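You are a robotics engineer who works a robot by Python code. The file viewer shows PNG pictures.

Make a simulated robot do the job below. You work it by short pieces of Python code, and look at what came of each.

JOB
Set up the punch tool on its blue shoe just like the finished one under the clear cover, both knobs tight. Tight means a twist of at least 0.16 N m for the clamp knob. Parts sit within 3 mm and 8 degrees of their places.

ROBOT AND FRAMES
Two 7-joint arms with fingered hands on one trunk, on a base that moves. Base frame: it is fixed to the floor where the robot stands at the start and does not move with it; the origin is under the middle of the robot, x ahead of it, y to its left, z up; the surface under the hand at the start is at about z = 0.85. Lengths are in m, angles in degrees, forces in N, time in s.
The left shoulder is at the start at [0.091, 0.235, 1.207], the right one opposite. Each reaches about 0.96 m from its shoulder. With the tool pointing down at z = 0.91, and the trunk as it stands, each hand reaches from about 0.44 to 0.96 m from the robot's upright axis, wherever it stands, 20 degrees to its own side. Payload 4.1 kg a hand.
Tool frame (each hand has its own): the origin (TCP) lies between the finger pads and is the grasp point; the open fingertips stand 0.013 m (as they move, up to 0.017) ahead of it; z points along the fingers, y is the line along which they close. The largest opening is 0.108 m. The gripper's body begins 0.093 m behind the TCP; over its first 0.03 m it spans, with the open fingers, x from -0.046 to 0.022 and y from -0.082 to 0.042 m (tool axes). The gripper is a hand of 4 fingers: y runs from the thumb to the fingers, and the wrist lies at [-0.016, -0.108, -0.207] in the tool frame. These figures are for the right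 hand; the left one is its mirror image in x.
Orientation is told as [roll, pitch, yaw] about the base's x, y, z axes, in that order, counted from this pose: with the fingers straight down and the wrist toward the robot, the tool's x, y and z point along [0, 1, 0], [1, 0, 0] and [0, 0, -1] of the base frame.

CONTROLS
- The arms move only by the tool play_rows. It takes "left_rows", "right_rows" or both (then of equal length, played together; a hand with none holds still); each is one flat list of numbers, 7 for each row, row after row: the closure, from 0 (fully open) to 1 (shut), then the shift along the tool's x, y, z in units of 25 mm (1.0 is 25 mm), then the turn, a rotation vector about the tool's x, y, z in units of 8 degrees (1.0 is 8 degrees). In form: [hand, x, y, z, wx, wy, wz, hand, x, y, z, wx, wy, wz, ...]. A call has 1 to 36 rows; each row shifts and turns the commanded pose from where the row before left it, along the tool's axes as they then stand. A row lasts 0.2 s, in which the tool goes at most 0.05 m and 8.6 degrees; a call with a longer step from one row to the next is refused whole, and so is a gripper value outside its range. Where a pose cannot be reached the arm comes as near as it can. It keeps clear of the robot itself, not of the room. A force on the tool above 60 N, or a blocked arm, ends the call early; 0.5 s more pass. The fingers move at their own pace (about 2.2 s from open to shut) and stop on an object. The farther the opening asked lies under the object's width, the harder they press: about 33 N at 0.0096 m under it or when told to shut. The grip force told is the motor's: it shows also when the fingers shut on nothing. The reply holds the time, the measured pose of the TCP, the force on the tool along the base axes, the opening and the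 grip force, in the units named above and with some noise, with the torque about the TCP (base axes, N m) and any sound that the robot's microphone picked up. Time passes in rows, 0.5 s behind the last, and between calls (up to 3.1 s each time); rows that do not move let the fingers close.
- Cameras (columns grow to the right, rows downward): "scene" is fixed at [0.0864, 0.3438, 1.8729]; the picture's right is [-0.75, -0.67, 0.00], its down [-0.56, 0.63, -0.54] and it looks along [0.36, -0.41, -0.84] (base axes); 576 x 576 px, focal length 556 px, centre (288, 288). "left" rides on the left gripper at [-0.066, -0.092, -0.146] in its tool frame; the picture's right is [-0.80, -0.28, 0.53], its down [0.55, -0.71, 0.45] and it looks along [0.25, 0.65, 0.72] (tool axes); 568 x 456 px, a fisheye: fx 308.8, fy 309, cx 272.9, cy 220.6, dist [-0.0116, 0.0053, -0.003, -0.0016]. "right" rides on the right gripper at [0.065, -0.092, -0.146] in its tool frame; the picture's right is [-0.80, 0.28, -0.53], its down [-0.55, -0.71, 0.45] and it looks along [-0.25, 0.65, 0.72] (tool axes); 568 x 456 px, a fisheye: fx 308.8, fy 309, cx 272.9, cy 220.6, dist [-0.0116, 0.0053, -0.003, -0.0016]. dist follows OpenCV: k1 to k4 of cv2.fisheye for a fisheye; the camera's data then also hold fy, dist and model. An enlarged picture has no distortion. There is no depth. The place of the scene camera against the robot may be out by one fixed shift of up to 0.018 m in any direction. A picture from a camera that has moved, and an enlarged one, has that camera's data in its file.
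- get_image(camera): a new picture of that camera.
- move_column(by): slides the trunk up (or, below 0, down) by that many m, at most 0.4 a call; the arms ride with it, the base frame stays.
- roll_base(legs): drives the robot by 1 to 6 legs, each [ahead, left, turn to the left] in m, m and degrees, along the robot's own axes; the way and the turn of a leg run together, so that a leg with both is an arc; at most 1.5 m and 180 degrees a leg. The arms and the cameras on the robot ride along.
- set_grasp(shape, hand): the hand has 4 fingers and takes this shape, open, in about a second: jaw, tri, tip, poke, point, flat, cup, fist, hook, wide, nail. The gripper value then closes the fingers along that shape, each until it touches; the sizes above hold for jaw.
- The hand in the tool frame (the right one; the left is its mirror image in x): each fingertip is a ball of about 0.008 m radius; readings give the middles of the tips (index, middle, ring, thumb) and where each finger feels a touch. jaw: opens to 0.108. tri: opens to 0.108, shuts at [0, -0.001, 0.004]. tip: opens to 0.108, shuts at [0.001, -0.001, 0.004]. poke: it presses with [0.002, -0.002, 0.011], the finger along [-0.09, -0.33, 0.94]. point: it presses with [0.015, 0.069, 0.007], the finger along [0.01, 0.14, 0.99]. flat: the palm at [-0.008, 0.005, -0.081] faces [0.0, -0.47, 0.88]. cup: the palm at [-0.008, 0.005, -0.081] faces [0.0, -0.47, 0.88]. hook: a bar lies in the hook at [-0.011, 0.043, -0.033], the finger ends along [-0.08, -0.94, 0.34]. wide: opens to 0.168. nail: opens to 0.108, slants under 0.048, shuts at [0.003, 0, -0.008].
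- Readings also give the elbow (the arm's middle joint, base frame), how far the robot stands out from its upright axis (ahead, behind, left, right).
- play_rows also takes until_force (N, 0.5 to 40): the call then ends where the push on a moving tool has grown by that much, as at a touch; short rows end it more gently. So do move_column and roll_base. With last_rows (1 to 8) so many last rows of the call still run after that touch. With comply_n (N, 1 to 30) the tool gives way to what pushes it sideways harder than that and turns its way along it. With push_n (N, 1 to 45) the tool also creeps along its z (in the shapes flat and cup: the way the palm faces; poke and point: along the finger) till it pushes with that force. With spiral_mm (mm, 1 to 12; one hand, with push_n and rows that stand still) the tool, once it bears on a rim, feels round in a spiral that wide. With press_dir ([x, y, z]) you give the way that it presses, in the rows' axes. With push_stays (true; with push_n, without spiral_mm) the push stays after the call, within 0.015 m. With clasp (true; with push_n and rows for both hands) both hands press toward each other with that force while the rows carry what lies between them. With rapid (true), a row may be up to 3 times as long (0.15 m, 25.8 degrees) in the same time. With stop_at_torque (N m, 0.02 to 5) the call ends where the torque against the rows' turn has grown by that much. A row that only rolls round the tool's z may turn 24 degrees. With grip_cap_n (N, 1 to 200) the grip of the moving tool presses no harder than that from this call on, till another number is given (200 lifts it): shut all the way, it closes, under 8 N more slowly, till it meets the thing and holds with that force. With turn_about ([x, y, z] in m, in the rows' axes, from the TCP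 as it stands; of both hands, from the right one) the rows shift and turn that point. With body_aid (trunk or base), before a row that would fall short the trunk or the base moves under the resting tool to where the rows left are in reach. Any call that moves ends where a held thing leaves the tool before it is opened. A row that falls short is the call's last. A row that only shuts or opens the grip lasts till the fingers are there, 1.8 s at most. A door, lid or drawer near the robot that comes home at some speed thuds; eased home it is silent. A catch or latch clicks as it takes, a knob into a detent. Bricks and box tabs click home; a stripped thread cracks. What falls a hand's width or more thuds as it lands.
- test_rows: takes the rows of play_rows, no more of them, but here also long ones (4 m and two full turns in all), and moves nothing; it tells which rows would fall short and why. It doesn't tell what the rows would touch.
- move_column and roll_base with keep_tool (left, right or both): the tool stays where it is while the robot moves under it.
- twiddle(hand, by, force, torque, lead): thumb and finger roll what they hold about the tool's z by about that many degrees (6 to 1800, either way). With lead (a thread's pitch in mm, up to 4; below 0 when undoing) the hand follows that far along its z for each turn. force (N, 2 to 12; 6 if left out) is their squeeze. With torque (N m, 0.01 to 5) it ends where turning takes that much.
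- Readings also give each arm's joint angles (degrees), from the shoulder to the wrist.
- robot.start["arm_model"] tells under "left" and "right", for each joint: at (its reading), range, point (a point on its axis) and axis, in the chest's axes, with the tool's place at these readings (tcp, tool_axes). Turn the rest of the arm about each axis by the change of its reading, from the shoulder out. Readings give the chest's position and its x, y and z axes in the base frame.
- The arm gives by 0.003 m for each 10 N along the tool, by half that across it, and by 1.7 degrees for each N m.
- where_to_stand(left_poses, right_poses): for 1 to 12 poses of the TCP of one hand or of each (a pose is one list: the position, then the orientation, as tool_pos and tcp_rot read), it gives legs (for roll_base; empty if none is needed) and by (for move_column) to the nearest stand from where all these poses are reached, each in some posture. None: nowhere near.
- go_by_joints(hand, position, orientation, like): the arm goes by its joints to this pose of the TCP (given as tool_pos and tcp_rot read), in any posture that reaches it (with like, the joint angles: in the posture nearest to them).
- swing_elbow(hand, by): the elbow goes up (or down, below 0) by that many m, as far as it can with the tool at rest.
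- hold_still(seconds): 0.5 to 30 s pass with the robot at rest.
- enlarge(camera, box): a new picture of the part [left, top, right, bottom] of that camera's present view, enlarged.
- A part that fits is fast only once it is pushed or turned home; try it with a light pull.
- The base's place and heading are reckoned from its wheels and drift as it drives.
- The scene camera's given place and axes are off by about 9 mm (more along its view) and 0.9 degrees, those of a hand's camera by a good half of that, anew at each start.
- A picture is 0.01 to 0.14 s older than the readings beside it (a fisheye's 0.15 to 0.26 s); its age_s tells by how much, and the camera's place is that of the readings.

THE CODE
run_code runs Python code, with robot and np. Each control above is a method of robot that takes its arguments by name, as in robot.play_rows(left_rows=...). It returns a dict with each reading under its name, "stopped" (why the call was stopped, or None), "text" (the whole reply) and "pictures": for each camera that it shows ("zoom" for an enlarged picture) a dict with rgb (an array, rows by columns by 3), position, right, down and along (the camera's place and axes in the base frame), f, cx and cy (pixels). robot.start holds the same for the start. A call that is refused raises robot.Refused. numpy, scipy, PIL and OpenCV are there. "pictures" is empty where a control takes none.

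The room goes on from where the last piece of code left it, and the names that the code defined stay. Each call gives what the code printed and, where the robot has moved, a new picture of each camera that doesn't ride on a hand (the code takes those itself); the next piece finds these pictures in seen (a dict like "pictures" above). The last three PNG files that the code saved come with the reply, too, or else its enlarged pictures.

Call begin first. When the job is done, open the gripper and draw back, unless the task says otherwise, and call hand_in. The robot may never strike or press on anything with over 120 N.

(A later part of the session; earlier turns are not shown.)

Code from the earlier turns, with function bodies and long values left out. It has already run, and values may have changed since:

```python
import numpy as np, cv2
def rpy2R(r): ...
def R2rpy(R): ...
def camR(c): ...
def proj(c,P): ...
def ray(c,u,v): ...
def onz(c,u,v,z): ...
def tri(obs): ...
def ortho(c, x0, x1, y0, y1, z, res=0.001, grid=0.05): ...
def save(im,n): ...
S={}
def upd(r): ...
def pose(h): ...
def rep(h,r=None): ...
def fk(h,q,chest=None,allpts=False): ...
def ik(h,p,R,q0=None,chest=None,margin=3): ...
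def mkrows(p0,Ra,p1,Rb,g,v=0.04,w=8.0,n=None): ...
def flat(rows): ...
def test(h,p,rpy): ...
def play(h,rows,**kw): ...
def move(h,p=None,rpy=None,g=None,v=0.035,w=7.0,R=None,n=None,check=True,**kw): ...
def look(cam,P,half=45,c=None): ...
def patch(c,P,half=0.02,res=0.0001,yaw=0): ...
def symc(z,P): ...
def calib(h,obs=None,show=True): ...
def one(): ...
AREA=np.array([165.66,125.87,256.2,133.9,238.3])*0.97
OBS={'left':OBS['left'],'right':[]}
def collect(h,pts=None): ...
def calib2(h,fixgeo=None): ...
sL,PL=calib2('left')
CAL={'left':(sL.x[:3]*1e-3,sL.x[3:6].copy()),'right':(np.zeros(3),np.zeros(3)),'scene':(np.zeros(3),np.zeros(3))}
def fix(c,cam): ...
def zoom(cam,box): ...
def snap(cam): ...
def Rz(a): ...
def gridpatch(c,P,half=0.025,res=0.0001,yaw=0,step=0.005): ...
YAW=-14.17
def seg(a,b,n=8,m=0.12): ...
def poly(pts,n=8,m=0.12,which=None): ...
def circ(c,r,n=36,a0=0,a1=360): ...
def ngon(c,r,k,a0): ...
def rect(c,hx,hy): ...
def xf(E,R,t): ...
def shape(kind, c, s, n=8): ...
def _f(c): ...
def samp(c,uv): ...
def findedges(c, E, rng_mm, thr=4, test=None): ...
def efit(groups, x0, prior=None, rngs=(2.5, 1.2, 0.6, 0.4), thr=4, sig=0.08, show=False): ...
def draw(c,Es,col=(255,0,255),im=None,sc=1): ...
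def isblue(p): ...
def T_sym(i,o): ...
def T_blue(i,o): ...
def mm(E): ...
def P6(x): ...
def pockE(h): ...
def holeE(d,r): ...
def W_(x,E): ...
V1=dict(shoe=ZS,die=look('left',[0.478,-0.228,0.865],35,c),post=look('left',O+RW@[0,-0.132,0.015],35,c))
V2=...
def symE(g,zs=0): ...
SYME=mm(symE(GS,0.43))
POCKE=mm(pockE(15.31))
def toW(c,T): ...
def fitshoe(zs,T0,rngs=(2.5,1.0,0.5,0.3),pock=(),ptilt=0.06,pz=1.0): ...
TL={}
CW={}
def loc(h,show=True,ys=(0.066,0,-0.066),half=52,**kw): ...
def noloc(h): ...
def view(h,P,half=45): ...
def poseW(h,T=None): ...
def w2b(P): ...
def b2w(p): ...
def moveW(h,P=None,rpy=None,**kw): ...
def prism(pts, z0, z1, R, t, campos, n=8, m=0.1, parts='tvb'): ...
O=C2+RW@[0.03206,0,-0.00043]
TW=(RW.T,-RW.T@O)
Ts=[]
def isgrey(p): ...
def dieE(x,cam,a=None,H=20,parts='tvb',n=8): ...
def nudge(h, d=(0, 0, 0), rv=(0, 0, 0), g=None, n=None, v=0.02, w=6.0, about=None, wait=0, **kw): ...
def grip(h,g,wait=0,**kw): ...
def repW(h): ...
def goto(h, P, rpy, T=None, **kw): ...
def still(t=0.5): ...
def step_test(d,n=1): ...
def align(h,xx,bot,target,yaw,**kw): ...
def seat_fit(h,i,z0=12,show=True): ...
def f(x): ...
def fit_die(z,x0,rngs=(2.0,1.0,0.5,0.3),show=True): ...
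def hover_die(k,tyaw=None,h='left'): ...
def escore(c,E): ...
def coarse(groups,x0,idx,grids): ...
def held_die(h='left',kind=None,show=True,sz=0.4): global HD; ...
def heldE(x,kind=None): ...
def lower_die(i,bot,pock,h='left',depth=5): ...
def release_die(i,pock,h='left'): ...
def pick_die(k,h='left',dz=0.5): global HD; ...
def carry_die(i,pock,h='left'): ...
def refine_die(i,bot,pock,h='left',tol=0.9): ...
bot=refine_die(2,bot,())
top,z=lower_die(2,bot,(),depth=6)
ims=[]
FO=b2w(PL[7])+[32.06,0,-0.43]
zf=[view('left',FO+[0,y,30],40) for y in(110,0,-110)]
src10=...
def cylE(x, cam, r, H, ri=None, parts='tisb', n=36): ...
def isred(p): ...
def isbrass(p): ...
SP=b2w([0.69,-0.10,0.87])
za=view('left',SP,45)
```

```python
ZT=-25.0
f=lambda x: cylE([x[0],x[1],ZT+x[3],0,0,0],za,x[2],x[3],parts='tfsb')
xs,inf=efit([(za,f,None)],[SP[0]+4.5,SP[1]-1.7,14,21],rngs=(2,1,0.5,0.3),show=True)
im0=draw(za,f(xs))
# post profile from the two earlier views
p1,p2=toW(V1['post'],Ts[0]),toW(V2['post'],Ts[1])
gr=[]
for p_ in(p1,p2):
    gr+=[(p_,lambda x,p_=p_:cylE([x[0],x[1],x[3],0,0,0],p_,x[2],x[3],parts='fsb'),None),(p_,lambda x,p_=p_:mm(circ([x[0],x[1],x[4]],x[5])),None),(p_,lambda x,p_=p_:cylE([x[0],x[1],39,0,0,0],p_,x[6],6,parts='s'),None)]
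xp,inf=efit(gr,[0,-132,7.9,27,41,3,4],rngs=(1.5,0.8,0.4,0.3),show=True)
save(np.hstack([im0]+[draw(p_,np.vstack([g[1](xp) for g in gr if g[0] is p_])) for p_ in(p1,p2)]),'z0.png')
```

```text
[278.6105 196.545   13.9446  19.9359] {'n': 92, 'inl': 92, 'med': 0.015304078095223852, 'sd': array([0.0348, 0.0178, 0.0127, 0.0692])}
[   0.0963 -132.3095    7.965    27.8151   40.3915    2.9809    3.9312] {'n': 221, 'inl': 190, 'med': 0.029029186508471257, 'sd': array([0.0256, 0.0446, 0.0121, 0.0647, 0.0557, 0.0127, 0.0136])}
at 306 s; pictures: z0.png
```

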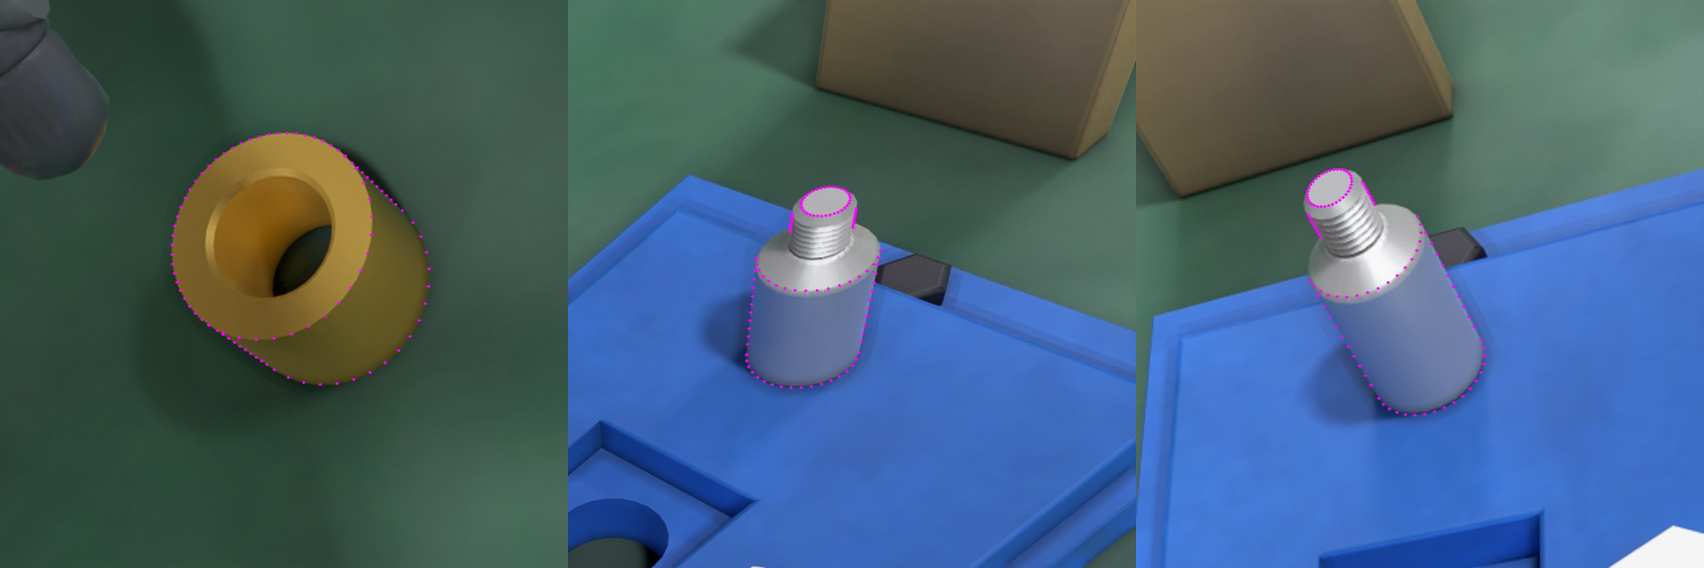

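```python
def fit_cyl(z,x,r,H,parts='tfsb',show=True,sr=3.0,sz=0.5,test=None):
    f=lambda x: cylE([x[0],x[1],x[2],0,0,0],z,r,H,parts=parts); gr=[(z,f,test)]
    x1,_=coarse(gr,x[:3],(0,1),(np.arange(-sr,sr+.1,0.4),)*2)
    xx,inf=efit(gr,x1,prior=lambda y:np.r_[(y[2]-x[2])/sz],rngs=(0.8,0.5,0.3),thr=2)
    if show: print('cyl',np.round(xx,2),inf['n'],inf['inl'],round(inf['med'],3))
    return xx,draw(z,f(xx))
def pick_cyl(h,x,r,H,yaw,dz=-1.5,cap=10,parts='tfsb',gclose=0.9,lift=90,yoff=0.0,locf=None):
    global HC
    locf=locf or noloc
    x=np.array(x[:3],float); ztop=x[2]
    T=lambda x: np.array([x[0],x[1],x[2]+dz])+Rz(yaw)@[yoff,0,0]
    moveW(h,T(x)+[0,0,35],[0,0,yaw]); still(); locf(h); z=view(h,x-[0,0,8],55); x,im=fit_cyl(z,x,r,H,parts,sr=5)
    goto(h,T(x)+[0,0,14],[0,0,yaw],wait=1)
    goto(h,T(x),[0,0,yaw],until_force=5,v=0.004)
    for it in range(3):
        still(); locf(h); z=view(h,x-[0,0,8],55); x[2]=ztop; x,im=fit_cyl(z,x,r,H,parts)
        P,R=poseW(h); e=T(x)-P; print('err',np.round(e,1))
        if np.abs(e[:2]).max()<1.8 and abs(e[2])<1.5 or it==2: break
        nudge(h,e*0.5)
    grip(h,gclose,wait=2,grip_cap_n=cap); still(); locf(h); z=view(h,x-[0,0,8],55); x,im=fit_cyl(z,x,r,H,parts,sr=5); repW(h); print(S.get(h+'_touch'))
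    P,R=poseW(h); HC=(R.T@np.eye(3),R.T@(x-P)); print('part in tool',HC[1])
    if lift: nudge(h,[0,0,24],v=0.008); nudge(h,[0,0,lift-24]); repW(h)
    return im
def held_cyl(h,r,H,parts='tfsb',show=True,sz=0.4,st=1.5,test=None):
    global HC
    P,R=poseW(h); ax=R@HC[0][:,2]; t0=P+R@HC[1]; x0=np.r_[t0,np.degrees(-np.arcsin(ax[1])),np.degrees(np.arctan2(ax[0],ax[2]))]
    z=view(h,t0-[0,0,H/2],50); f=lambda x: cylE([*x,0],z,r,H,parts=parts); gr=[(z,f,test)]
    x1,sc=coarse(gr,x0,(0,1),(np.arange(-3,3.1,0.3),)*2)
    xx,inf=efit(gr,x1,prior=lambda x:np.r_[(x[3:5]-x0[3:5])/st,(x[2]-x0[2])/sz],rngs=(1.0,0.6,0.4,0.25),thr=2)
    Rd,td=P6([*xx,0]); bot=td*1e3+Rd@[0,0,-H]
    if show: print('cyl',np.round(xx,2),'shift',np.round(xx-x0,2),'bottom',np.round(bot,2),inf['n'],inf['inl'],'sd',np.round(inf['sd'],2))
    HC=(R.T@Rd,R.T@(td*1e3-P))
    return xx,bot,draw(z,f(xx))
def align_cyl(h,xx,bot,target,gain=1.0,level=True,**kw):
    P,R=poseW(h); rv=np.array([-xx[3],-xx[4],0])*level
    return nudge(h,(np.array(target)-bot)*gain,rv,about=bot-P,**kw)
im0=pick_cyl('left',[xs[0],xs[1],-5],14,20,0)
moveW('left',[120,200,95],[0,0,0]); moveW('left',[0,132,85],[0,0,0]); still(); loc('left'); repW('left')
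xx,bot,im=held_cyl('left',14,20); save(np.hstack([im0,im]),'z0.png')
```

```text
cyl [279.21 198.03  -5.14] 88 82 0.018
cyl [278.46 196.69  -6.19] 92 89 0.023
err [-1.5 -1.  -3.9]
cyl [279.   197.31  -5.72] 89 86 0.023
err [ 0.2  2.1 -0.8]
cyl [279.69 197.23  -4.67] 92 91 0.016
err [ 0.4 -0.7  0.6]
cyl [281.78 196.71  -4.41] 76 66 0.061
left t 313.6 W [279.3 198.   -6.9] [-0.4  -0.3   0.37] F [ 0.3  0.3 -0.6] T [-0.04  0.03  0.  ] w 0.0226 g 10.7 stop: None
[[-0.0063, 0.0146, 0.0034], [0.0055, 0.0142, 0.0041], None, [-0.0007, -0.0128, 0.0029]]
part in tool [-1.3549  2.4955 -2.4508]
left t 316.0 W [279.9 197.1  81. ] [-0.4  -0.3   0.37] F [ 0.   1.1 -0.6] T [ 0.02 -0.01  0.03] w 0.0223 g 10.3 stop: None
loc left [-0.14 -0.51 -0.26  0.02  0.01  0.05] n 228 228 med 0.011 sdz 0.06
left t 319.3 W [  4.  133.4  80.4] [ 0.18  0.19 -0.19] F [0.1 0.1 0.1] T [-0.02 -0.03 -0.01] w 0.0226 g 10.0 stop: None
cyl [  5.07 131.11  82.72   0.75   0.76] shift [-1.43 -0.95 -0.16  0.16  0.27] bottom [  4.81 131.37  62.72] 76 69 sd [0.08 0.05 0.13 0.11 0.15]
at 319 s; pictures: scene, z0.png
```

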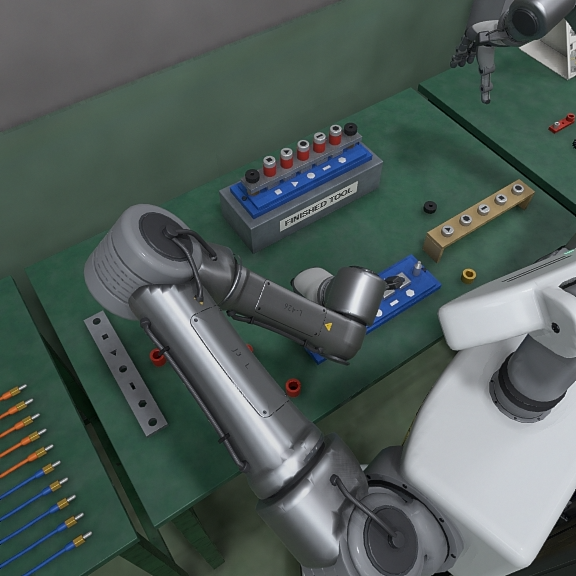

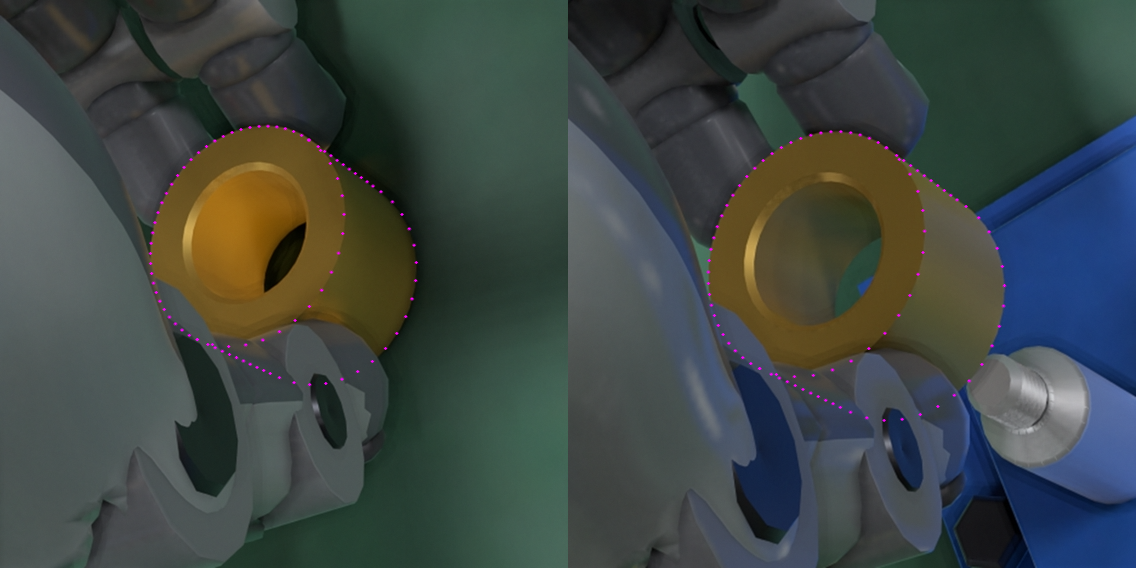

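```python
align_cyl('left',xx,bot,[0,132,45],v=0.006); still(); loc('left'); xx,bot,im=held_cyl('left',14,20)
align_cyl('left',xx,bot,[0,132,34],v=0.003,until_force=3,level=False); still(); loc('left'); xx,bot,im0=held_cyl('left',14,20)
align_cyl('left',xx,bot,[0,132,22],v=0.002,until_force=4,level=False); still(); loc('left'); repW('left'); xx,bot,im=held_cyl('left',14,20)
save(np.hstack([im0,im]),'z0.png')
```

```text
loc left [ 0.34  0.12  0.32 -0.    0.01  0.05] n 224 224 med 0.016 sdz 0.06
cyl [ -0.47 129.    66.87   0.98   0.49] shift [ 0.99  2.   -0.35  0.81  0.33] bottom [ -0.64 129.35  46.88] 74 67 sd [0.08 0.05 0.14 0.11 0.14]
loc left [ 0.05 -0.2   0.3   0.05  0.   -0.12] n 208 208 med 0.014 sdz 0.06
cyl [  0.36 131.22  52.99   0.59   0.09] shift [ 0.06 -1.25  0.01 -0.34 -0.41] bottom [  0.33 131.43  32.99] 76 66 sd [0.09 0.05 0.14 0.11 0.14]
loc left [-0.6   0.07  0.09 -0.    0.01  0.01] n 202 202 med 0.011 sdz 0.06
left t 325.4 W [ -1.4 133.   41.4] [-0.4  -0.41  0.06] F [0.1 0.8 0.1] T [-0.01 -0.02 -0.03] w 0.0237 g 10.3 stop: None
cyl [  0.46 132.09  43.31   0.46   0.34] shift [-0.27  0.61 -0.1  -0.19  0.26] bottom [  0.34 132.25  23.31] 76 69 sd [0.08 0.05 0.12 0.11 0.13]
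at 325 s; pictures: scene, z0.png
```

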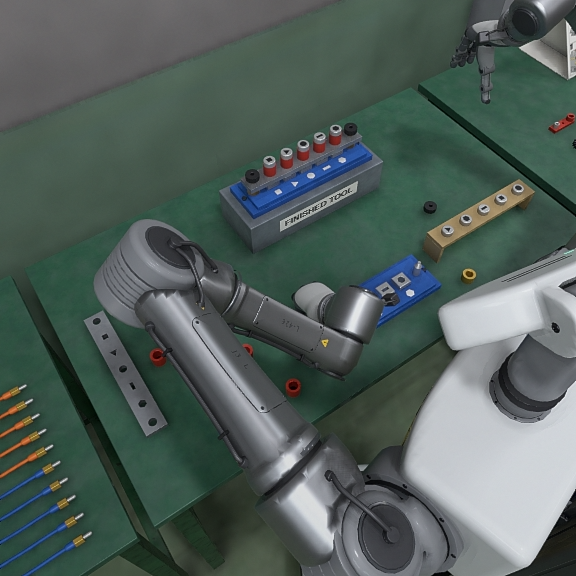

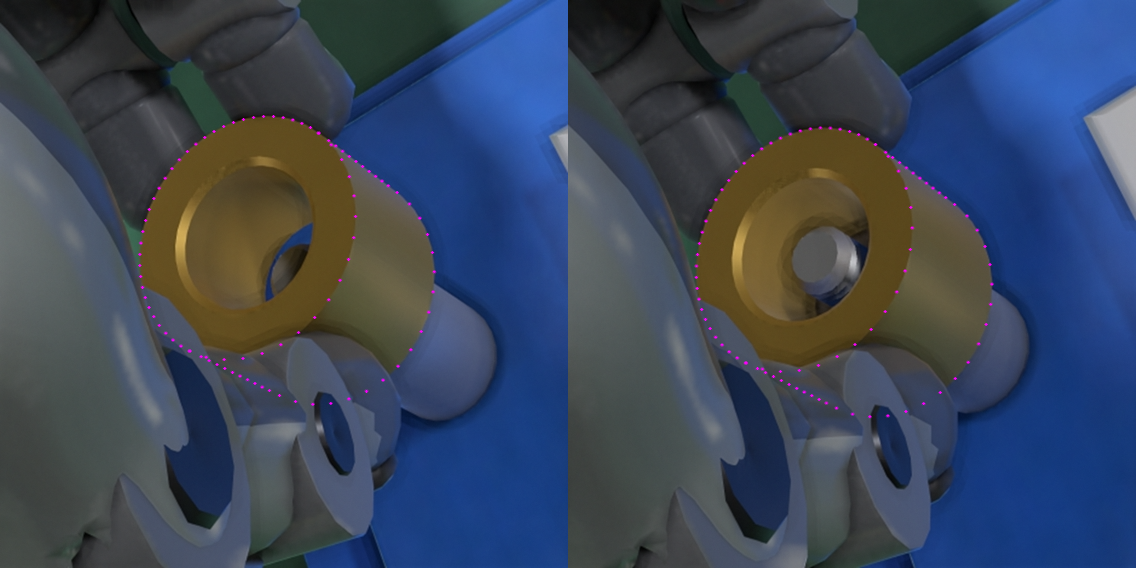

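```python
nudge('left',[0,0,-26],v=0.002,until_force=4); still(); loc('left'); repW('left'); xx,bot,im0=held_cyl('left',14,20)
save(im0,'z0.png')
if bot[2]<3.5:
    grip('left',0.58,wait=1); nudge('left',[0,0,50],v=0.01); still(); loc('left')
    xx,im=fit_cyl(view('left',[0,132,15],50),[0,132,20],14,20,sz=2); save(np.hstack([im0,im]),'z0.png')
```

```text
STOPPED stopped in row 13 (left hand): the force on the tool changed by as much as was asked; the commanded pose now lies on the row's line, as far along as the tool got
loc left [ 1.56  0.94  1.17  0.09  0.01 -0.01] n 189 189 med 0.009 sdz 0.05
left t 329.2 W [ -3.  131.9  16.7] [-0.49 -0.41  0.08] F [0.2 2.7 0.3] T [ 0.    0.02 -0.05] w 0.0234 g 10.0 stop: None
cyl [  0.55 131.97  19.53   0.    -0.03] shift [ 1.7   0.98  1.01 -0.36 -0.37] bottom [  0.56 131.98  -0.47] 83 70 sd [0.08 0.05 0.14 0.11 0.14]
loc left [-0.11 -0.55 -0.12 -0.07  0.    0.01] n 225 225 med 0.014 sdz 0.06
cyl [  0.14 131.83  19.87] 86 84 0.013
at 333 s; pictures: scene, z0.png
```

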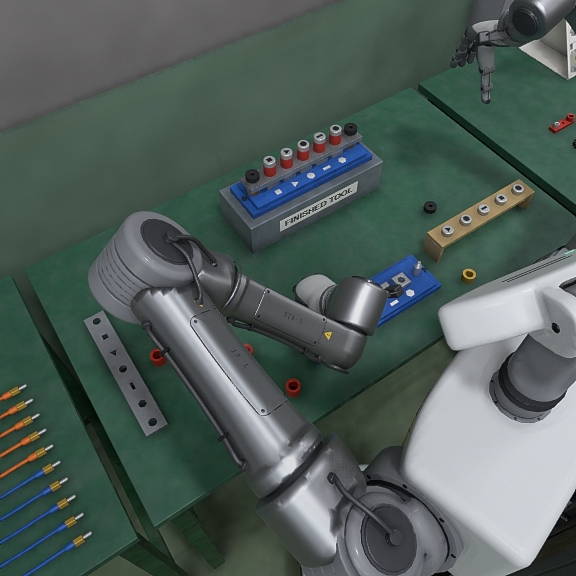

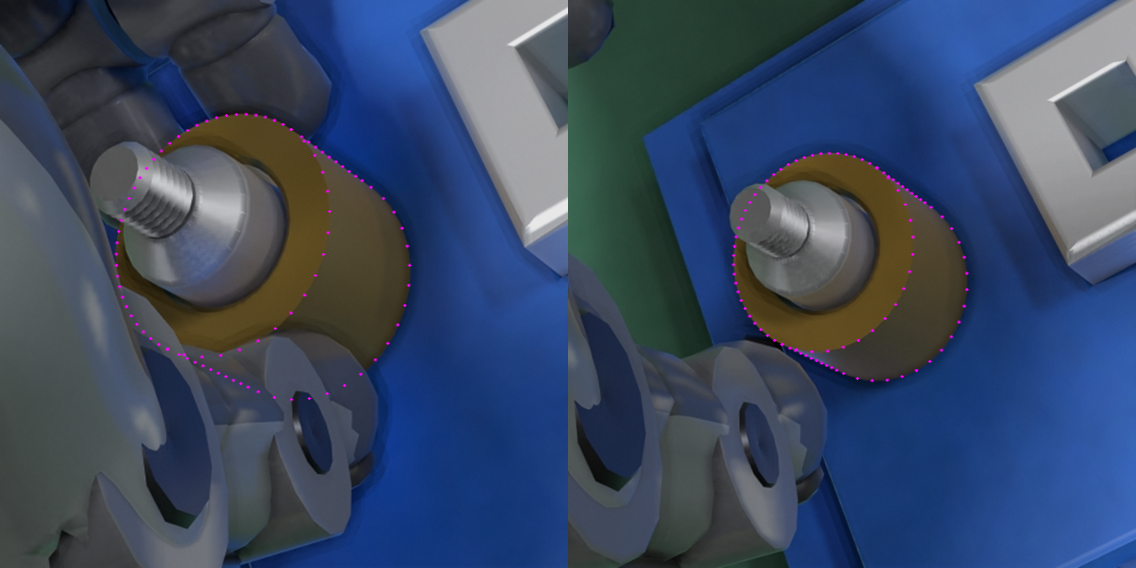

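```python
moveW('left',[0,0,130],[0,0,-30]); still(); loc('left'); save(CW['left']['rgb'],'h.png')
S2=b2w([0.25,-0.44,0.87]); K2=b2w([0.42,-0.545,0.87]); print(S2,K2)
for P in(S2,K2):
  for yaw in(-30,-60,-80):
    print(np.round(P),yaw,test('left',w2b(P+[0,0,0]),[0,0,yaw+YAW]).split('\n')[0])
```

```text
loc left [-0.11  0.87 -0.03  0.03  0.    0.04] n 245 245 med 0.017 sdz 0.05
[ -69.407  -239.1303   -5.2811] [ 121.1245 -299.3196   -5.2811]
[ -69. -239.   -5.] -30 left hand would fall short: row 5, 6 (row 5: the arm would meet the robot's body; short by 0.025 m and 0.0 degrees; no clear posture reaches the last pose from here; it does with the base -0.071 m ahead and -0.071 to the left; it does with the tool turned by [-21.0, 21.0, 0.0] degrees about the base axes; with body_aid the robot looks for a place from which the rows are in reach)
[ -69. -239.   -5.] -60 left hand would fall short: row 6 (row 6: the arm would meet the robot's body; short by 0.035 m and 4.0 degrees; no clear posture reaches the last pose from here; it does with the base -0.071 m ahead and -0.071 to the left; it does with the tool turned by [-13.0, 7.0, 0.0] degrees about the base axes; with body_aid the robot looks for a place from which the rows are in reach)
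[ -69. -239.   -5.] -80 left hand would fall short: row 6 (row 6: the arm would meet the robot's body; short by 0.012 m and 2.0 degrees; the last pose is in reach with the trunk moved by -0.05 m; with body_aid the robot looks for a place from which the rows are in reach)
[ 121. -299.   -5.] -30 left hand would fall short: row 6, 7, 8 (row 6: the arm would meet the robot's body; short by 0.034 m and 0.0 degrees; no clear posture reaches the last pose from here; it does with the base 0.0 m ahead and -0.2 to the left; with body_aid the robot looks for a place from which the rows are in reach)
[ 121. -299.   -5.] -60 left hand would fall short: row 6, 7, 8 (row 6: the arm would meet the robot's body; short by 0.011 m and 1.0 degrees; no clear posture reaches the last pose from here; it does with the base 0.0 m ahead and -0.1 to the left and the trunk moved by -0.15; with body_aid the robot looks for a place from which the rows are in reach)
[ 121. -299.   -5.] -80 left hand would fall short: row 6, 7, 8 (row 6: the arm would meet the robot's body; short by 0.023 m and 3.0 degrees; no clear posture reaches the last pose from here; it does with the base 0.0 m ahead and -0.1 to the left and the trunk moved by -0.15; with body_aid the robot looks for a place from which the rows are in reach)
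at 335 s; pictures: scene, h.png
```

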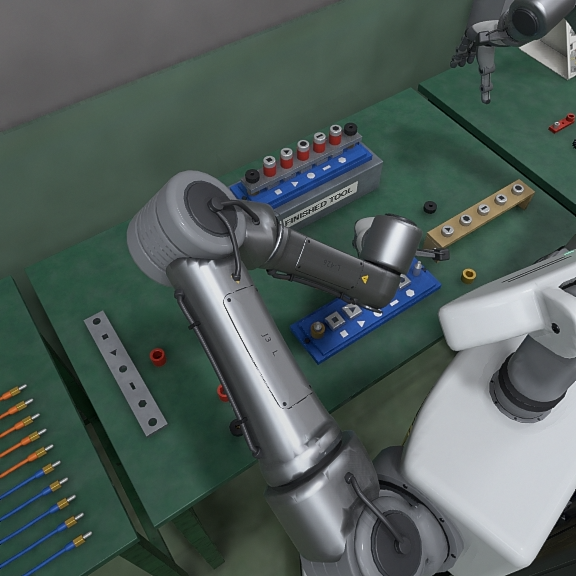

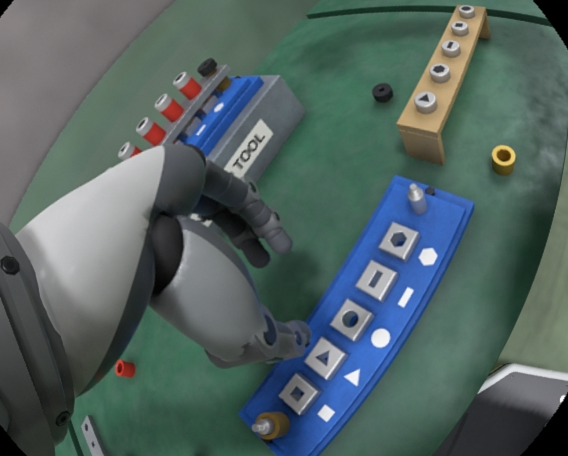

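```python
def ik2(h,P,yaw,stand,q0,dz=0):
    keep=(S['chest position'],S['chest axes'])
    Rb=Rz(stand[2]); S['chest position']=np.array([stand[0]*1e-3,stand[1]*1e-3,1.19+dz-O[2]]); S['chest axes']=Rb.T
    try: q,e=ik(h,np.array(P)*1e-3,rpy2R([0,0,yaw]),q0,margin=6)
    finally: S['chest position'],S['chest axes']=keep
    return q,e
qL=[80,20,-80,110,45,-80,90]; qR=[40,75,-30,120,-120,85,-110]
need=[('left',[157,491,-5],-90),('left',[0,0,60],0),('left',[0,-88,60],0),('left',[-70,233,0],-20),('left',[-78,365,0],-20),('left',[266,292,0],0),('right',[-69,-239,-5],0),('right',[-69,-239,-5],30),('right',[0,-132,60],0),('right',[0,88,130],0),('right',[0,-88,130],0),('right',[0,-88,130],25),('right',[0,88,130],-25),('right',[30,-420,60],0),('right',[30,-420,130],-30),('right',[30,-245,130],0)]
for st in[(-540,80,0),(-560,80,0),(-560,80,7),(-580,120,0)]:
    print(st,[int(round(ik2(h,P,y,st,qL if h=='left' else qR)[1])) for h,P,y in need])
move('right',[0.42,-0.62,1.16],[0,0,-125]); c=snap('right'); save(c['rgb'],'h.png')
```

```text
(-540, 80, 0) [0, 0, 0, 8, 0, 0, 0, 0, 0, 0, 0, 0, 0, 0, 0, 0]
(-560, 80, 0) [0, 0, 0, 0, 0, 0, 0, 0, 0, 0, 0, 0, 0, 0, 0, 0]
(-560, 80, 7) [8, 0, 0, 0, 0, 0, 0, 0, 0, 0, 0, 0, 0, 0, 0, 0]
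(-580, 120, 0) [0, 0, 0, 0, 0, 0, 0, 4, 0, 0, 0, 0, 0, 12, 0, 0]
at 338 s; pictures: scene, h.png
```

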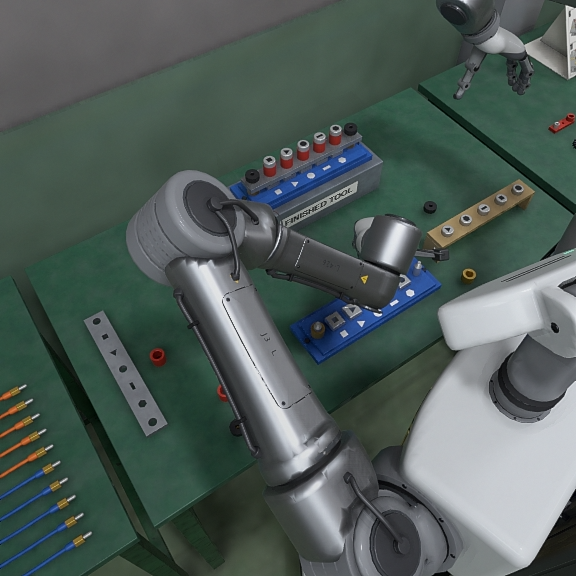

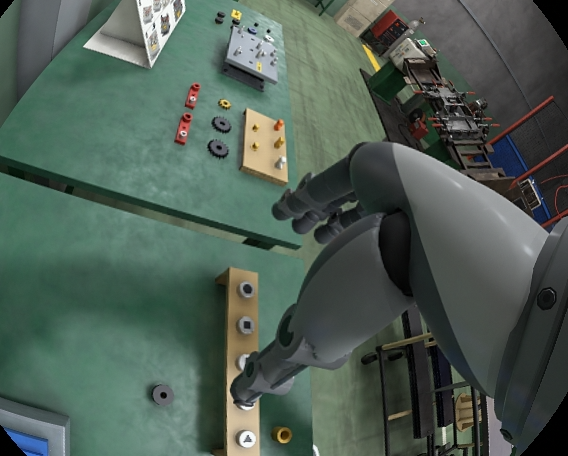

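```python
move('right',[0.46,-0.58,1.16],[0,0,-40])
moveW('left',[40,150,150],[0,0,0])
tb=w2b([-560,80,0]); print(tb)
r=upd(robot.roll_base(legs=[[float(tb[0]),float(tb[1]),0],[0,0,-14.0]])); print(r['stopped'],S['robot x, y, heading']); still(); repW('left'); repW('right')
moveW('left',[10,70,100],[0,0,-10]); still(); noloc('left')
z=view('left',[-20,0,0],70); save(np.hstack([draw(z,SYME)]),'z0.png')
```

```text
[-0.1475 -0.0105  0.8753]
None [-0.151, -0.0112, -13.4]
left t 345.5 W [-110.4   -8.5  146.2] [ -0.03  -0.21 -13.57] F [-0.5 -0.3  0.5] T [ 0.03 -0.01  0.02] w 0.0456 g 0.0 stop: None
right t 345.5 W [ -95.1 -497.2  286.4] [ -0.1    0.   -39.23] F [ 1.  -1.  -0.2] T [ 0.   -0.01  0.02] w 0.1077 g 0.0 stop: None
at 348 s; pictures: scene, z0.png
```

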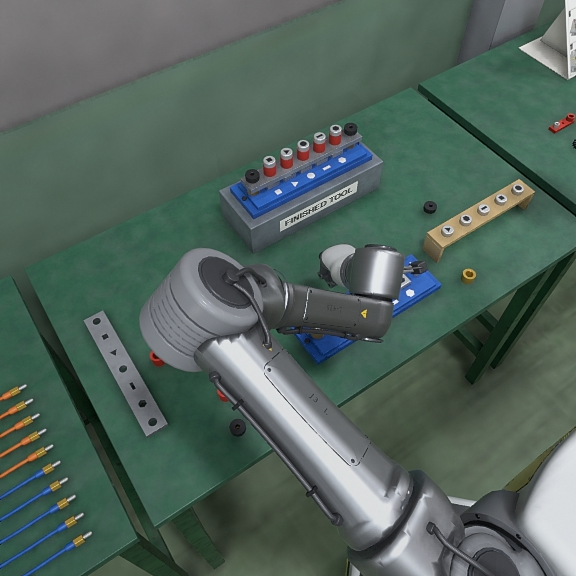

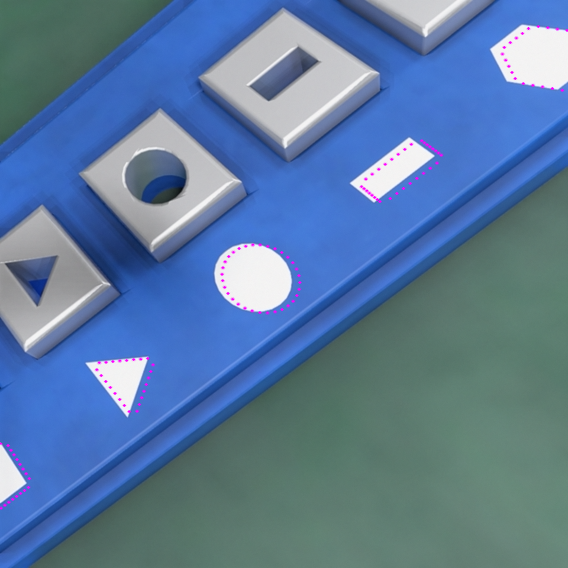

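```python
def regTW(h,poses):
    global TW
    Tl=[]
    for P,r_ in poses:
        moveW(h,P,r_); still(); c=snap(h); cw=toW(c,TW)
        zs=[look(h,np.array([-0.025,y,0]),52,cw) for y in(0.066,0,-0.066)]
        T,x,inf=fitshoe(zs,TW,rngs=(5,2.5,1,0.5,0.3),pz=2); print(np.round(x,2),inf['n'],inf['inl']); Tl.append(x)
    x=np.mean(Tl,0); x[3:5]=0; R,t=P6(x); TW=(R.T@TW[0],R.T@(TW[1]-t)); print('mean',x)
regTW('left',[([10,70,100],[0,0,-10]),([0,0,90],[0,0,0]),([-10,60,80],[0,0,-30]),([20,100,110],[0,0,5]),([0,-40,85],[0,0,-5]),([0,50,85],[0,0,0])])
moveW('left',[60,400,150],[0,0,0])
```

```text
[ 2.49  0.84 -1.25 -0.03 -0.01  0.17] 238 238
[ 2.06  1.56  0.11  0.07 -0.01  0.22] 222 222
[ 2.89  0.98 -0.41 -0.    0.01  0.27] 213 213
[1.14 1.65 0.23 0.   0.   0.16] 239 239
[ 1.09  2.24 -0.08 -0.04 -0.    0.26] 228 228
[ 3.09  0.45  0.76 -0.01 -0.    0.22] 212 212
mean [ 2.1244  1.2871 -0.1071  0.      0.      0.2176]
at 361 s; pictures: scene, 1230_zoom.png, 1231_zoom.png, 1232_zoom.png
```

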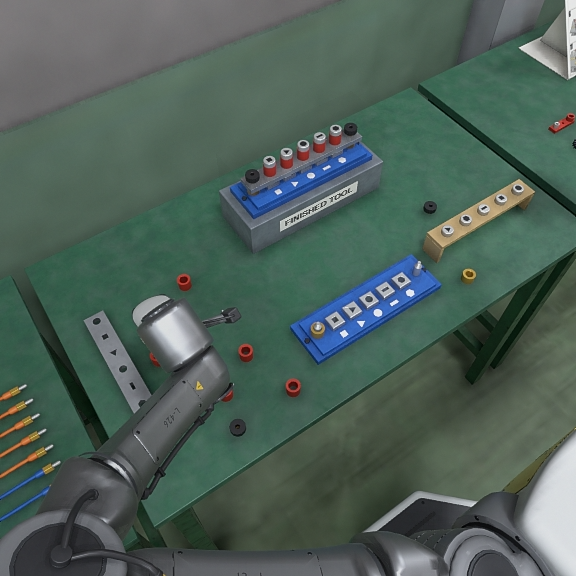

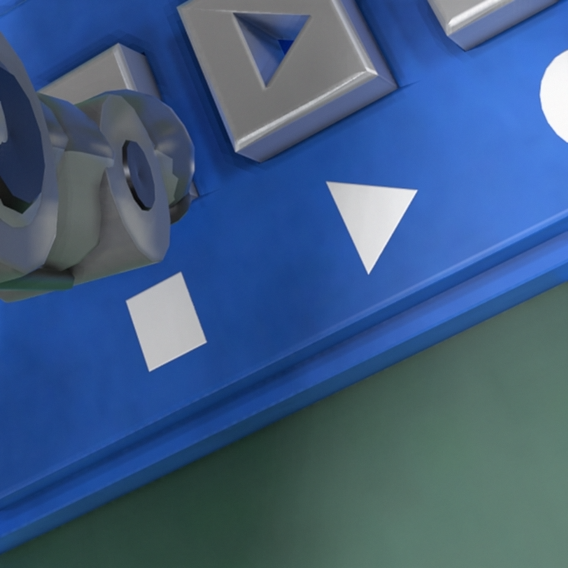

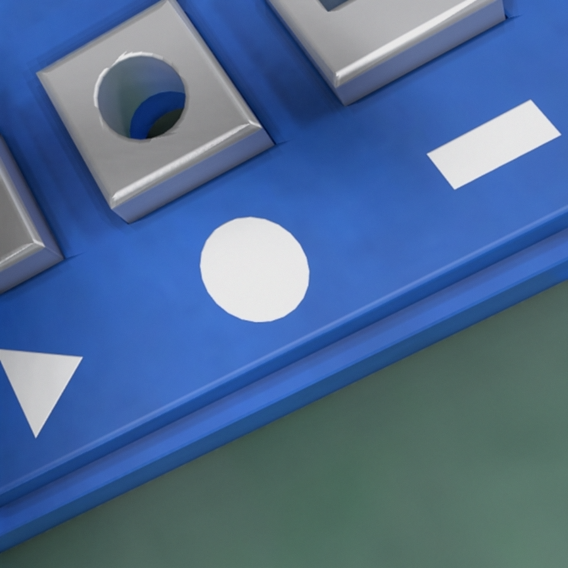

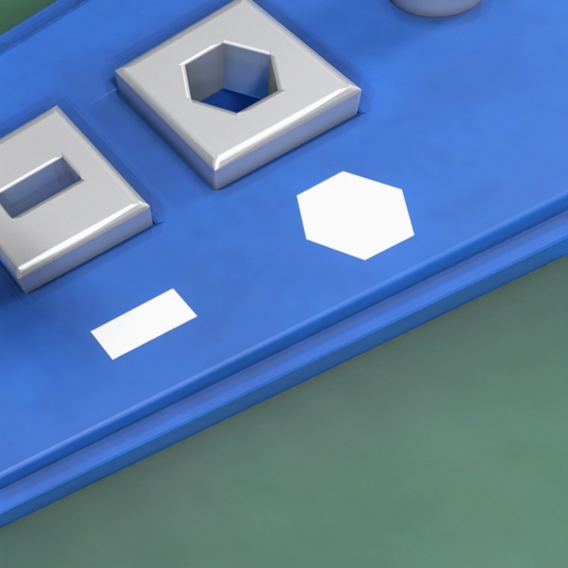

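```python
moveW('right',[0,-250,200],[0,0,0]); moveW('right',[10,-80,130],[0,0,10]); still(); noloc('right')
z=view('right',[-20,0,0],80); save(np.hstack([draw(z,SYME),cv2.copyMakeBorder(CW['right']['rgb'],0,112,0,0,0)]),'z0.png'); print(S['right_joint angles'])
```

```text
[58.2, 58.7, -41.0, 117.5, -123.1, 85.7, -127.5]
at 367 s; pictures: scene, z0.png
```

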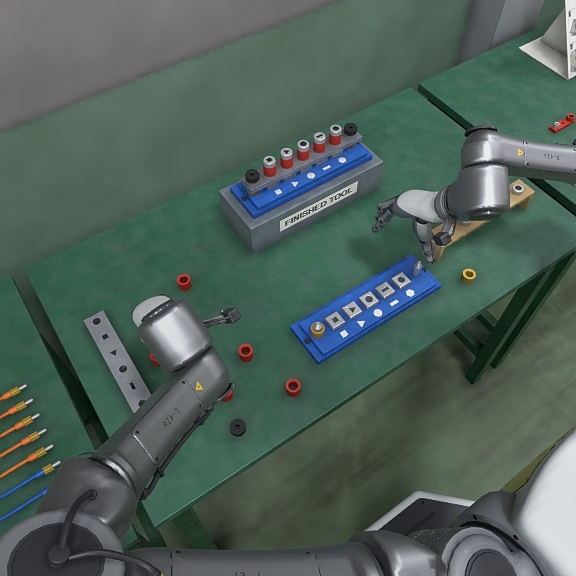

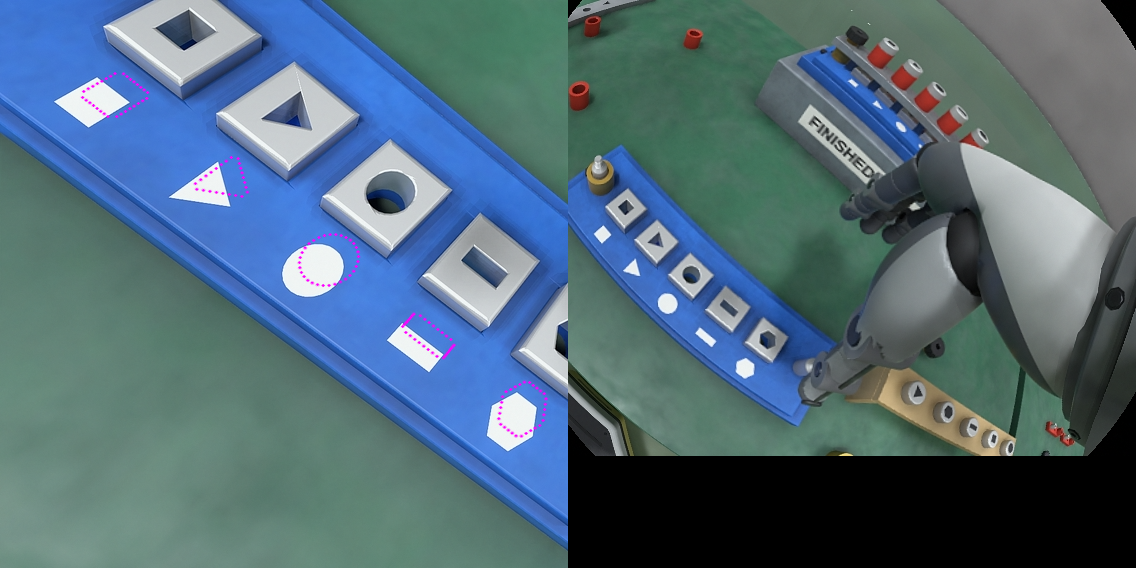

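```python
SY=[w2b([-32.06,88-44*i,0.43]) for i in range(5)]; FS=[w2b(FO+[-32.06,88-44*i,0.43]) for i in range(5)]
def collect(h):
    c=snap(h); p,R=pose(h); got=[]
    for i,P in enumerate(SY+FS):
        z=look(h,P,45,c)
        if z is None: continue
        d=P-z['position']
        if abs(d[2])/np.linalg.norm(d)<0.45: continue
        q,a,im=symc(z,P)
        if q is None: continue
        OBS[h].append(dict(i=i,pos=np.array(z['position']),R=camR(z),q=q,p=p,Rt=R,view=S['clock'],a=a/AREA[i%5])); got.append(i)
    print(got,end=' '); return c
OBS['right']=[]
rng=np.random.default_rng(2); nv=0
for k in range(90):
    P=[rng.uniform(-10,60),rng.uniform(-110,20),rng.uniform(115,240)]; r_=[rng.uniform(-18,18),rng.uniform(-18,18),rng.uniform(-20,50)]
    q,e=ik('right',w2b(P),TW[0].T@rpy2R(r_),margin=8)
    if e>0.5: continue
    try: moveW('right',P,r_)
    except RuntimeError as e: continue
    still(); c=collect('right'); nv+=1
    if nv>=30: break
print(nv); print(np.round([o['a'] for o in OBS['right']],2))
save(c['rgb'],'h.png')
```

```text
[0, 1, 2, 3, 4, 5] [0, 1, 2, 3, 4, 5, 6, 7, 8, 9] [0, 1, 2, 3, 4, 5] [0, 1, 2, 3, 4, 5, 6] [0, 1, 2, 3, 4, 5, 6] [0, 1, 2, 3, 4, 5] [0, 1, 2, 3, 4, 5] [0, 1, 2, 3, 4, 5, 6, 7, 8] [0, 1, 2, 3, 4, 5, 6, 7] [0, 1, 2, 3, 4] [0, 1, 2, 3, 4, 5, 6, 7, 8] [0, 1, 2, 3, 4] [0, 1, 2, 3, 4] [1, 2, 3, 4, 5, 6] [2, 3, 4] [0, 1, 2, 3, 4, 5, 6, 7, 8, 9] [0, 1, 2, 3, 4] [0, 1, 2, 3, 4, 5] [0, 1, 2, 3, 4] [0, 1, 2, 3, 4, 5] [0, 1, 2, 3, 4, 5, 6, 7, 8, 9] [0, 1, 2, 3, 4] [0, 1, 2, 3, 4, 5, 6, 7, 8, 9] [0, 1, 2, 3, 4, 5, 6, 7, 8] [0, 1, 2, 3, 4] [0, 1, 2, 3, 4] [0, 1, 2, 3] [0, 1, 2, 3, 4, 5, 6, 7, 8, 9] [0, 1, 2, 3, 4] [0, 1, 2, 3, 4, 5, 6, 7] 30
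[1.02 1.02 1.   0.99 1.   0.99 1.01 1.02 1.01 0.98 1.01 1.01 1.01 0.98 0.97 0.99 1.02 1.02 1.01 0.98 1.02 1.   1.02 1.01 1.01 0.99 1.02 0.98 0.67 0.99 0.98
 0.97 0.98 0.99 0.99 1.   1.02 1.01 1.01 2.01 1.02 0.99 1.02 1.01 1.   0.98 1.01 0.98 1.01 1.   0.99 0.98 1.   0.98 0.97 0.97 0.97 1.   1.02 1.   0.99 1.01
 1.   0.99 0.93 1.   1.   0.99 0.98 1.   1.   1.   0.99 0.98 1.   1.01 0.99 0.98 0.97 1.02 1.   1.   0.99 1.02 0.99 0.98 0.98 0.97 0.37 1.01 1.01 0.99 1.01
 1.   0.99 1.01 0.99 1.01 1.01 1.   0.99 0.98 0.85 0.99 0.98 0.98 0.97 0.7  0.99 0.98 0.99 0.97 1.01 1.   1.   1.   0.99 1.01 0.98 1.   1.   1.   0.99 1.01
 1.02 1.   1.   0.99 1.02 1.   1.01 1.02 1.   0.98 1.   1.   1.   0.99 0.97 0.99 1.01 1.   0.99 0.98 1.01 0.99 0.99 0.98 0.97 1.   0.97 0.99 0.97 0.95 0.98
 1.01 0.99 0.99 0.97 0.95 1.   0.98 0.98 0.96 1.01 1.01 1.   1.   1.01 0.99 1.   0.99 0.98 1.   0.99 0.99 0.98 0.97 1.03 1.   1.01 0.98 1.01 1.01 1.01 1.
 0.98 1.   1.01 0.99 1.   0.97 1.   1.01 1.01 1.   0.99 1.   0.98 0.99 0.97]
at 432 s; pictures: scene, h.png
```

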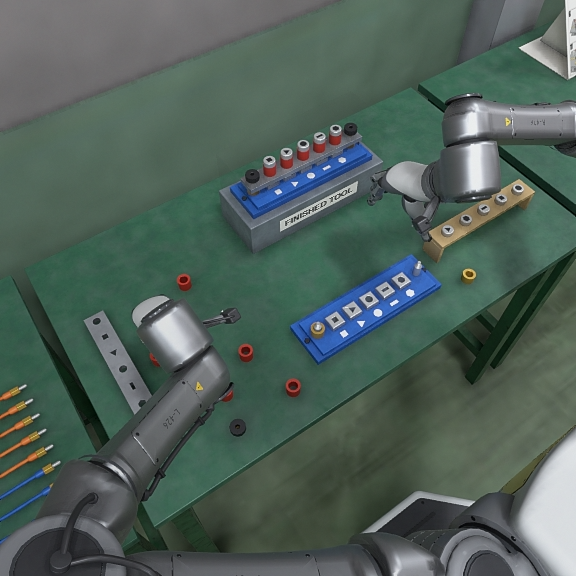

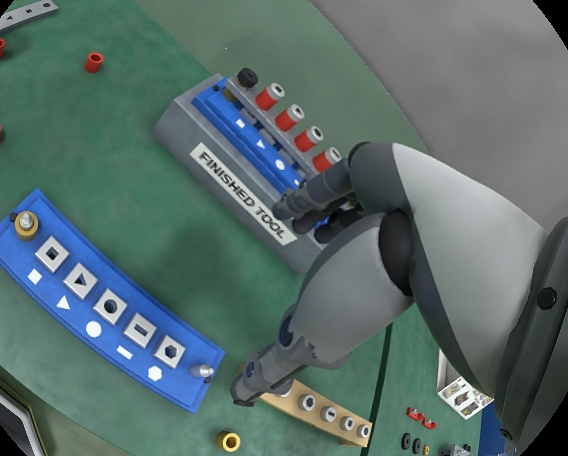

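```python
OBS['right']=[o for o in OBS['right'] if 0.945<o['a']<1.05]
sR,PR=calib2('right'); print(b2w(PR[2]),b2w(PR[7]))
CAL['right']=(sR.x[:3]*1e-3,sR.x[3:6].copy())
upd(robot.set_grasp(shape='tri',hand='right')); grip('right',0.57)
moveW('right',[20,-330,200],[0,0,-10]); still(); noloc('right')
c=CW['right']; save(c['rgb'],'h.png'); save(ortho(c,-0.12,0.18,-0.5,-0.1,0.05,0.0004,0.025),'o.png')
```

```text
dt [ 0.702  -2.6686  1.4814] dr [0.0139 0.4044 0.1143] geo [ 346.3038 -215.6738  876.7063  -14.0618  651.7606 -353.9893  966.9413  -14.0297   43.9872]
sd [0.489  0.5422 0.7789 0.0773 0.0708 0.0791 0.4641 0.4801 0.6966 0.0994 0.7903 0.6292 0.6707 0.1042 0.1145]
rms 0.32234050105632317 view err [0.551  0.5237 0.664  0.0515 0.042  0.0611]
[-33.07     0.7841   1.5324] [296.7247 -59.8002  91.7674]
at 439 s; pictures: scene, h.png, o.png
```

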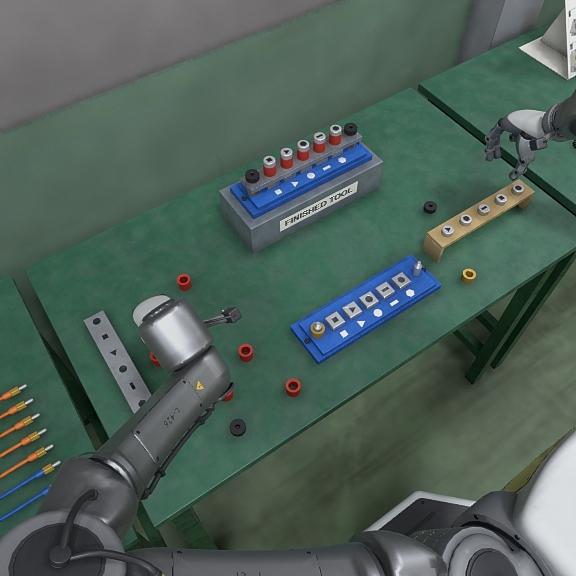

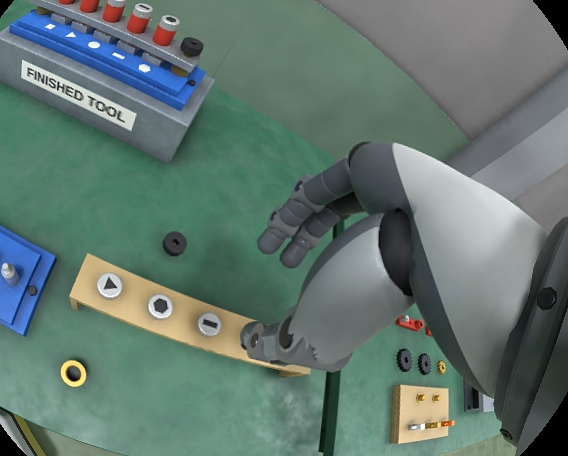

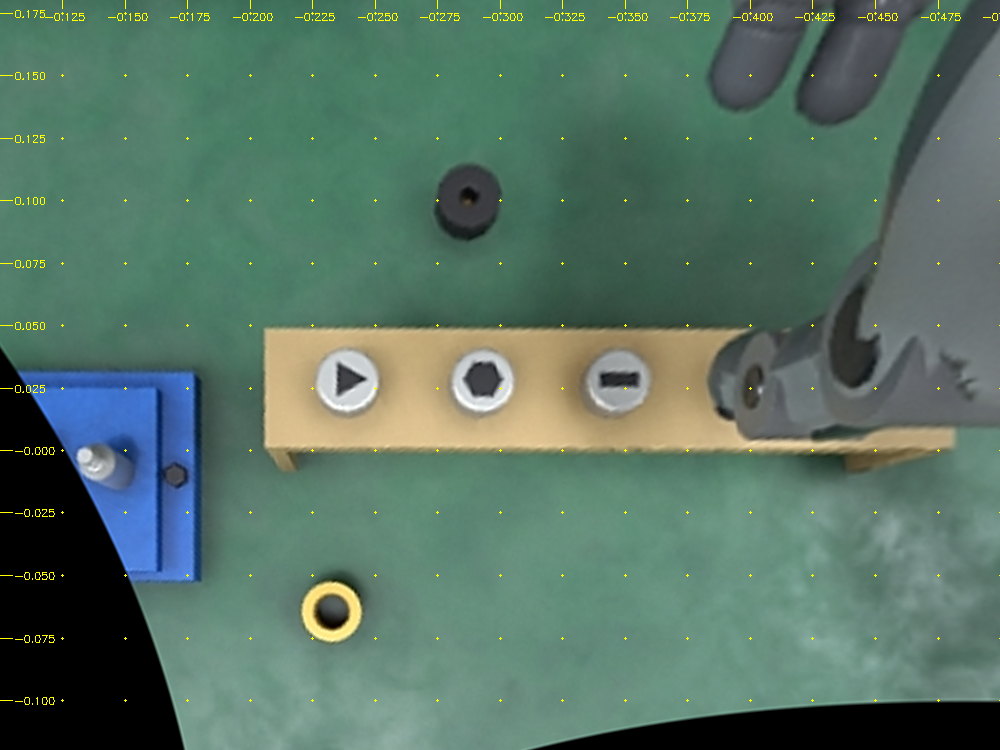

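```python
OFF={'left':np.zeros(3),'right':np.array([-1.0,0.8,1.1])}
src11=r'''
def TH(h): return (TW[0],TW[1]-OFF[h]*1e-3)
def noloc(h):
    TL[h]=TH(h); CW[h]=toW(snap(h),TL[h]); return CW[h]
def loc(h,show=True,ys=(0.066,0,-0.066),half=52,**kw):
    c=snap(h); cw=toW(c,TH(h))
    zs=[look(h,np.array([-0.025,y,0]),half,cw) for y in ys]
    if not any(zs): TL[h]=TH(h); CW[h]=cw; print('no shoe in view'); return TL[h]
    try: T,x,inf=fitshoe(zs,TH(h),**kw)
    except Exception as e: TL[h]=TH(h); CW[h]=cw; print('loc failed',e); return TL[h]
    if show or inf['inl']<60 or np.abs(x[:3]).max()>3: print('loc',h,np.round(x,2),'n',inf['n'],inf['inl'],'med',round(inf['med'],3),'sdz',np.round(inf['sd'][2],2))
    TL[h]=T; CW[h]=toW(c,T); return T
def moveW(h,P=None,rpy=None,**kw):
    return move(h,None if P is None else w2b(np.array(P)+OFF[h]),R=None if rpy is None else TW[0].T@rpy2R(rpy),**kw)
'''
exec(src11)
noloc('right'); ra=view('right',[25,-265,50],60); rk=view('right',[125,-290,-5],30)
moveW('right',[-70,-270,130],[0,0,10]); still(); noloc('right'); rb=view('right',[25,-265,50],60)
save(np.hstack([ra['rgb'],rb['rgb'],rk['rgb']]),'z0.png'); save(CW['right']['rgb'],'h.png')
```

```text
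at 441 s; pictures: scene, z0.png, h.png
```

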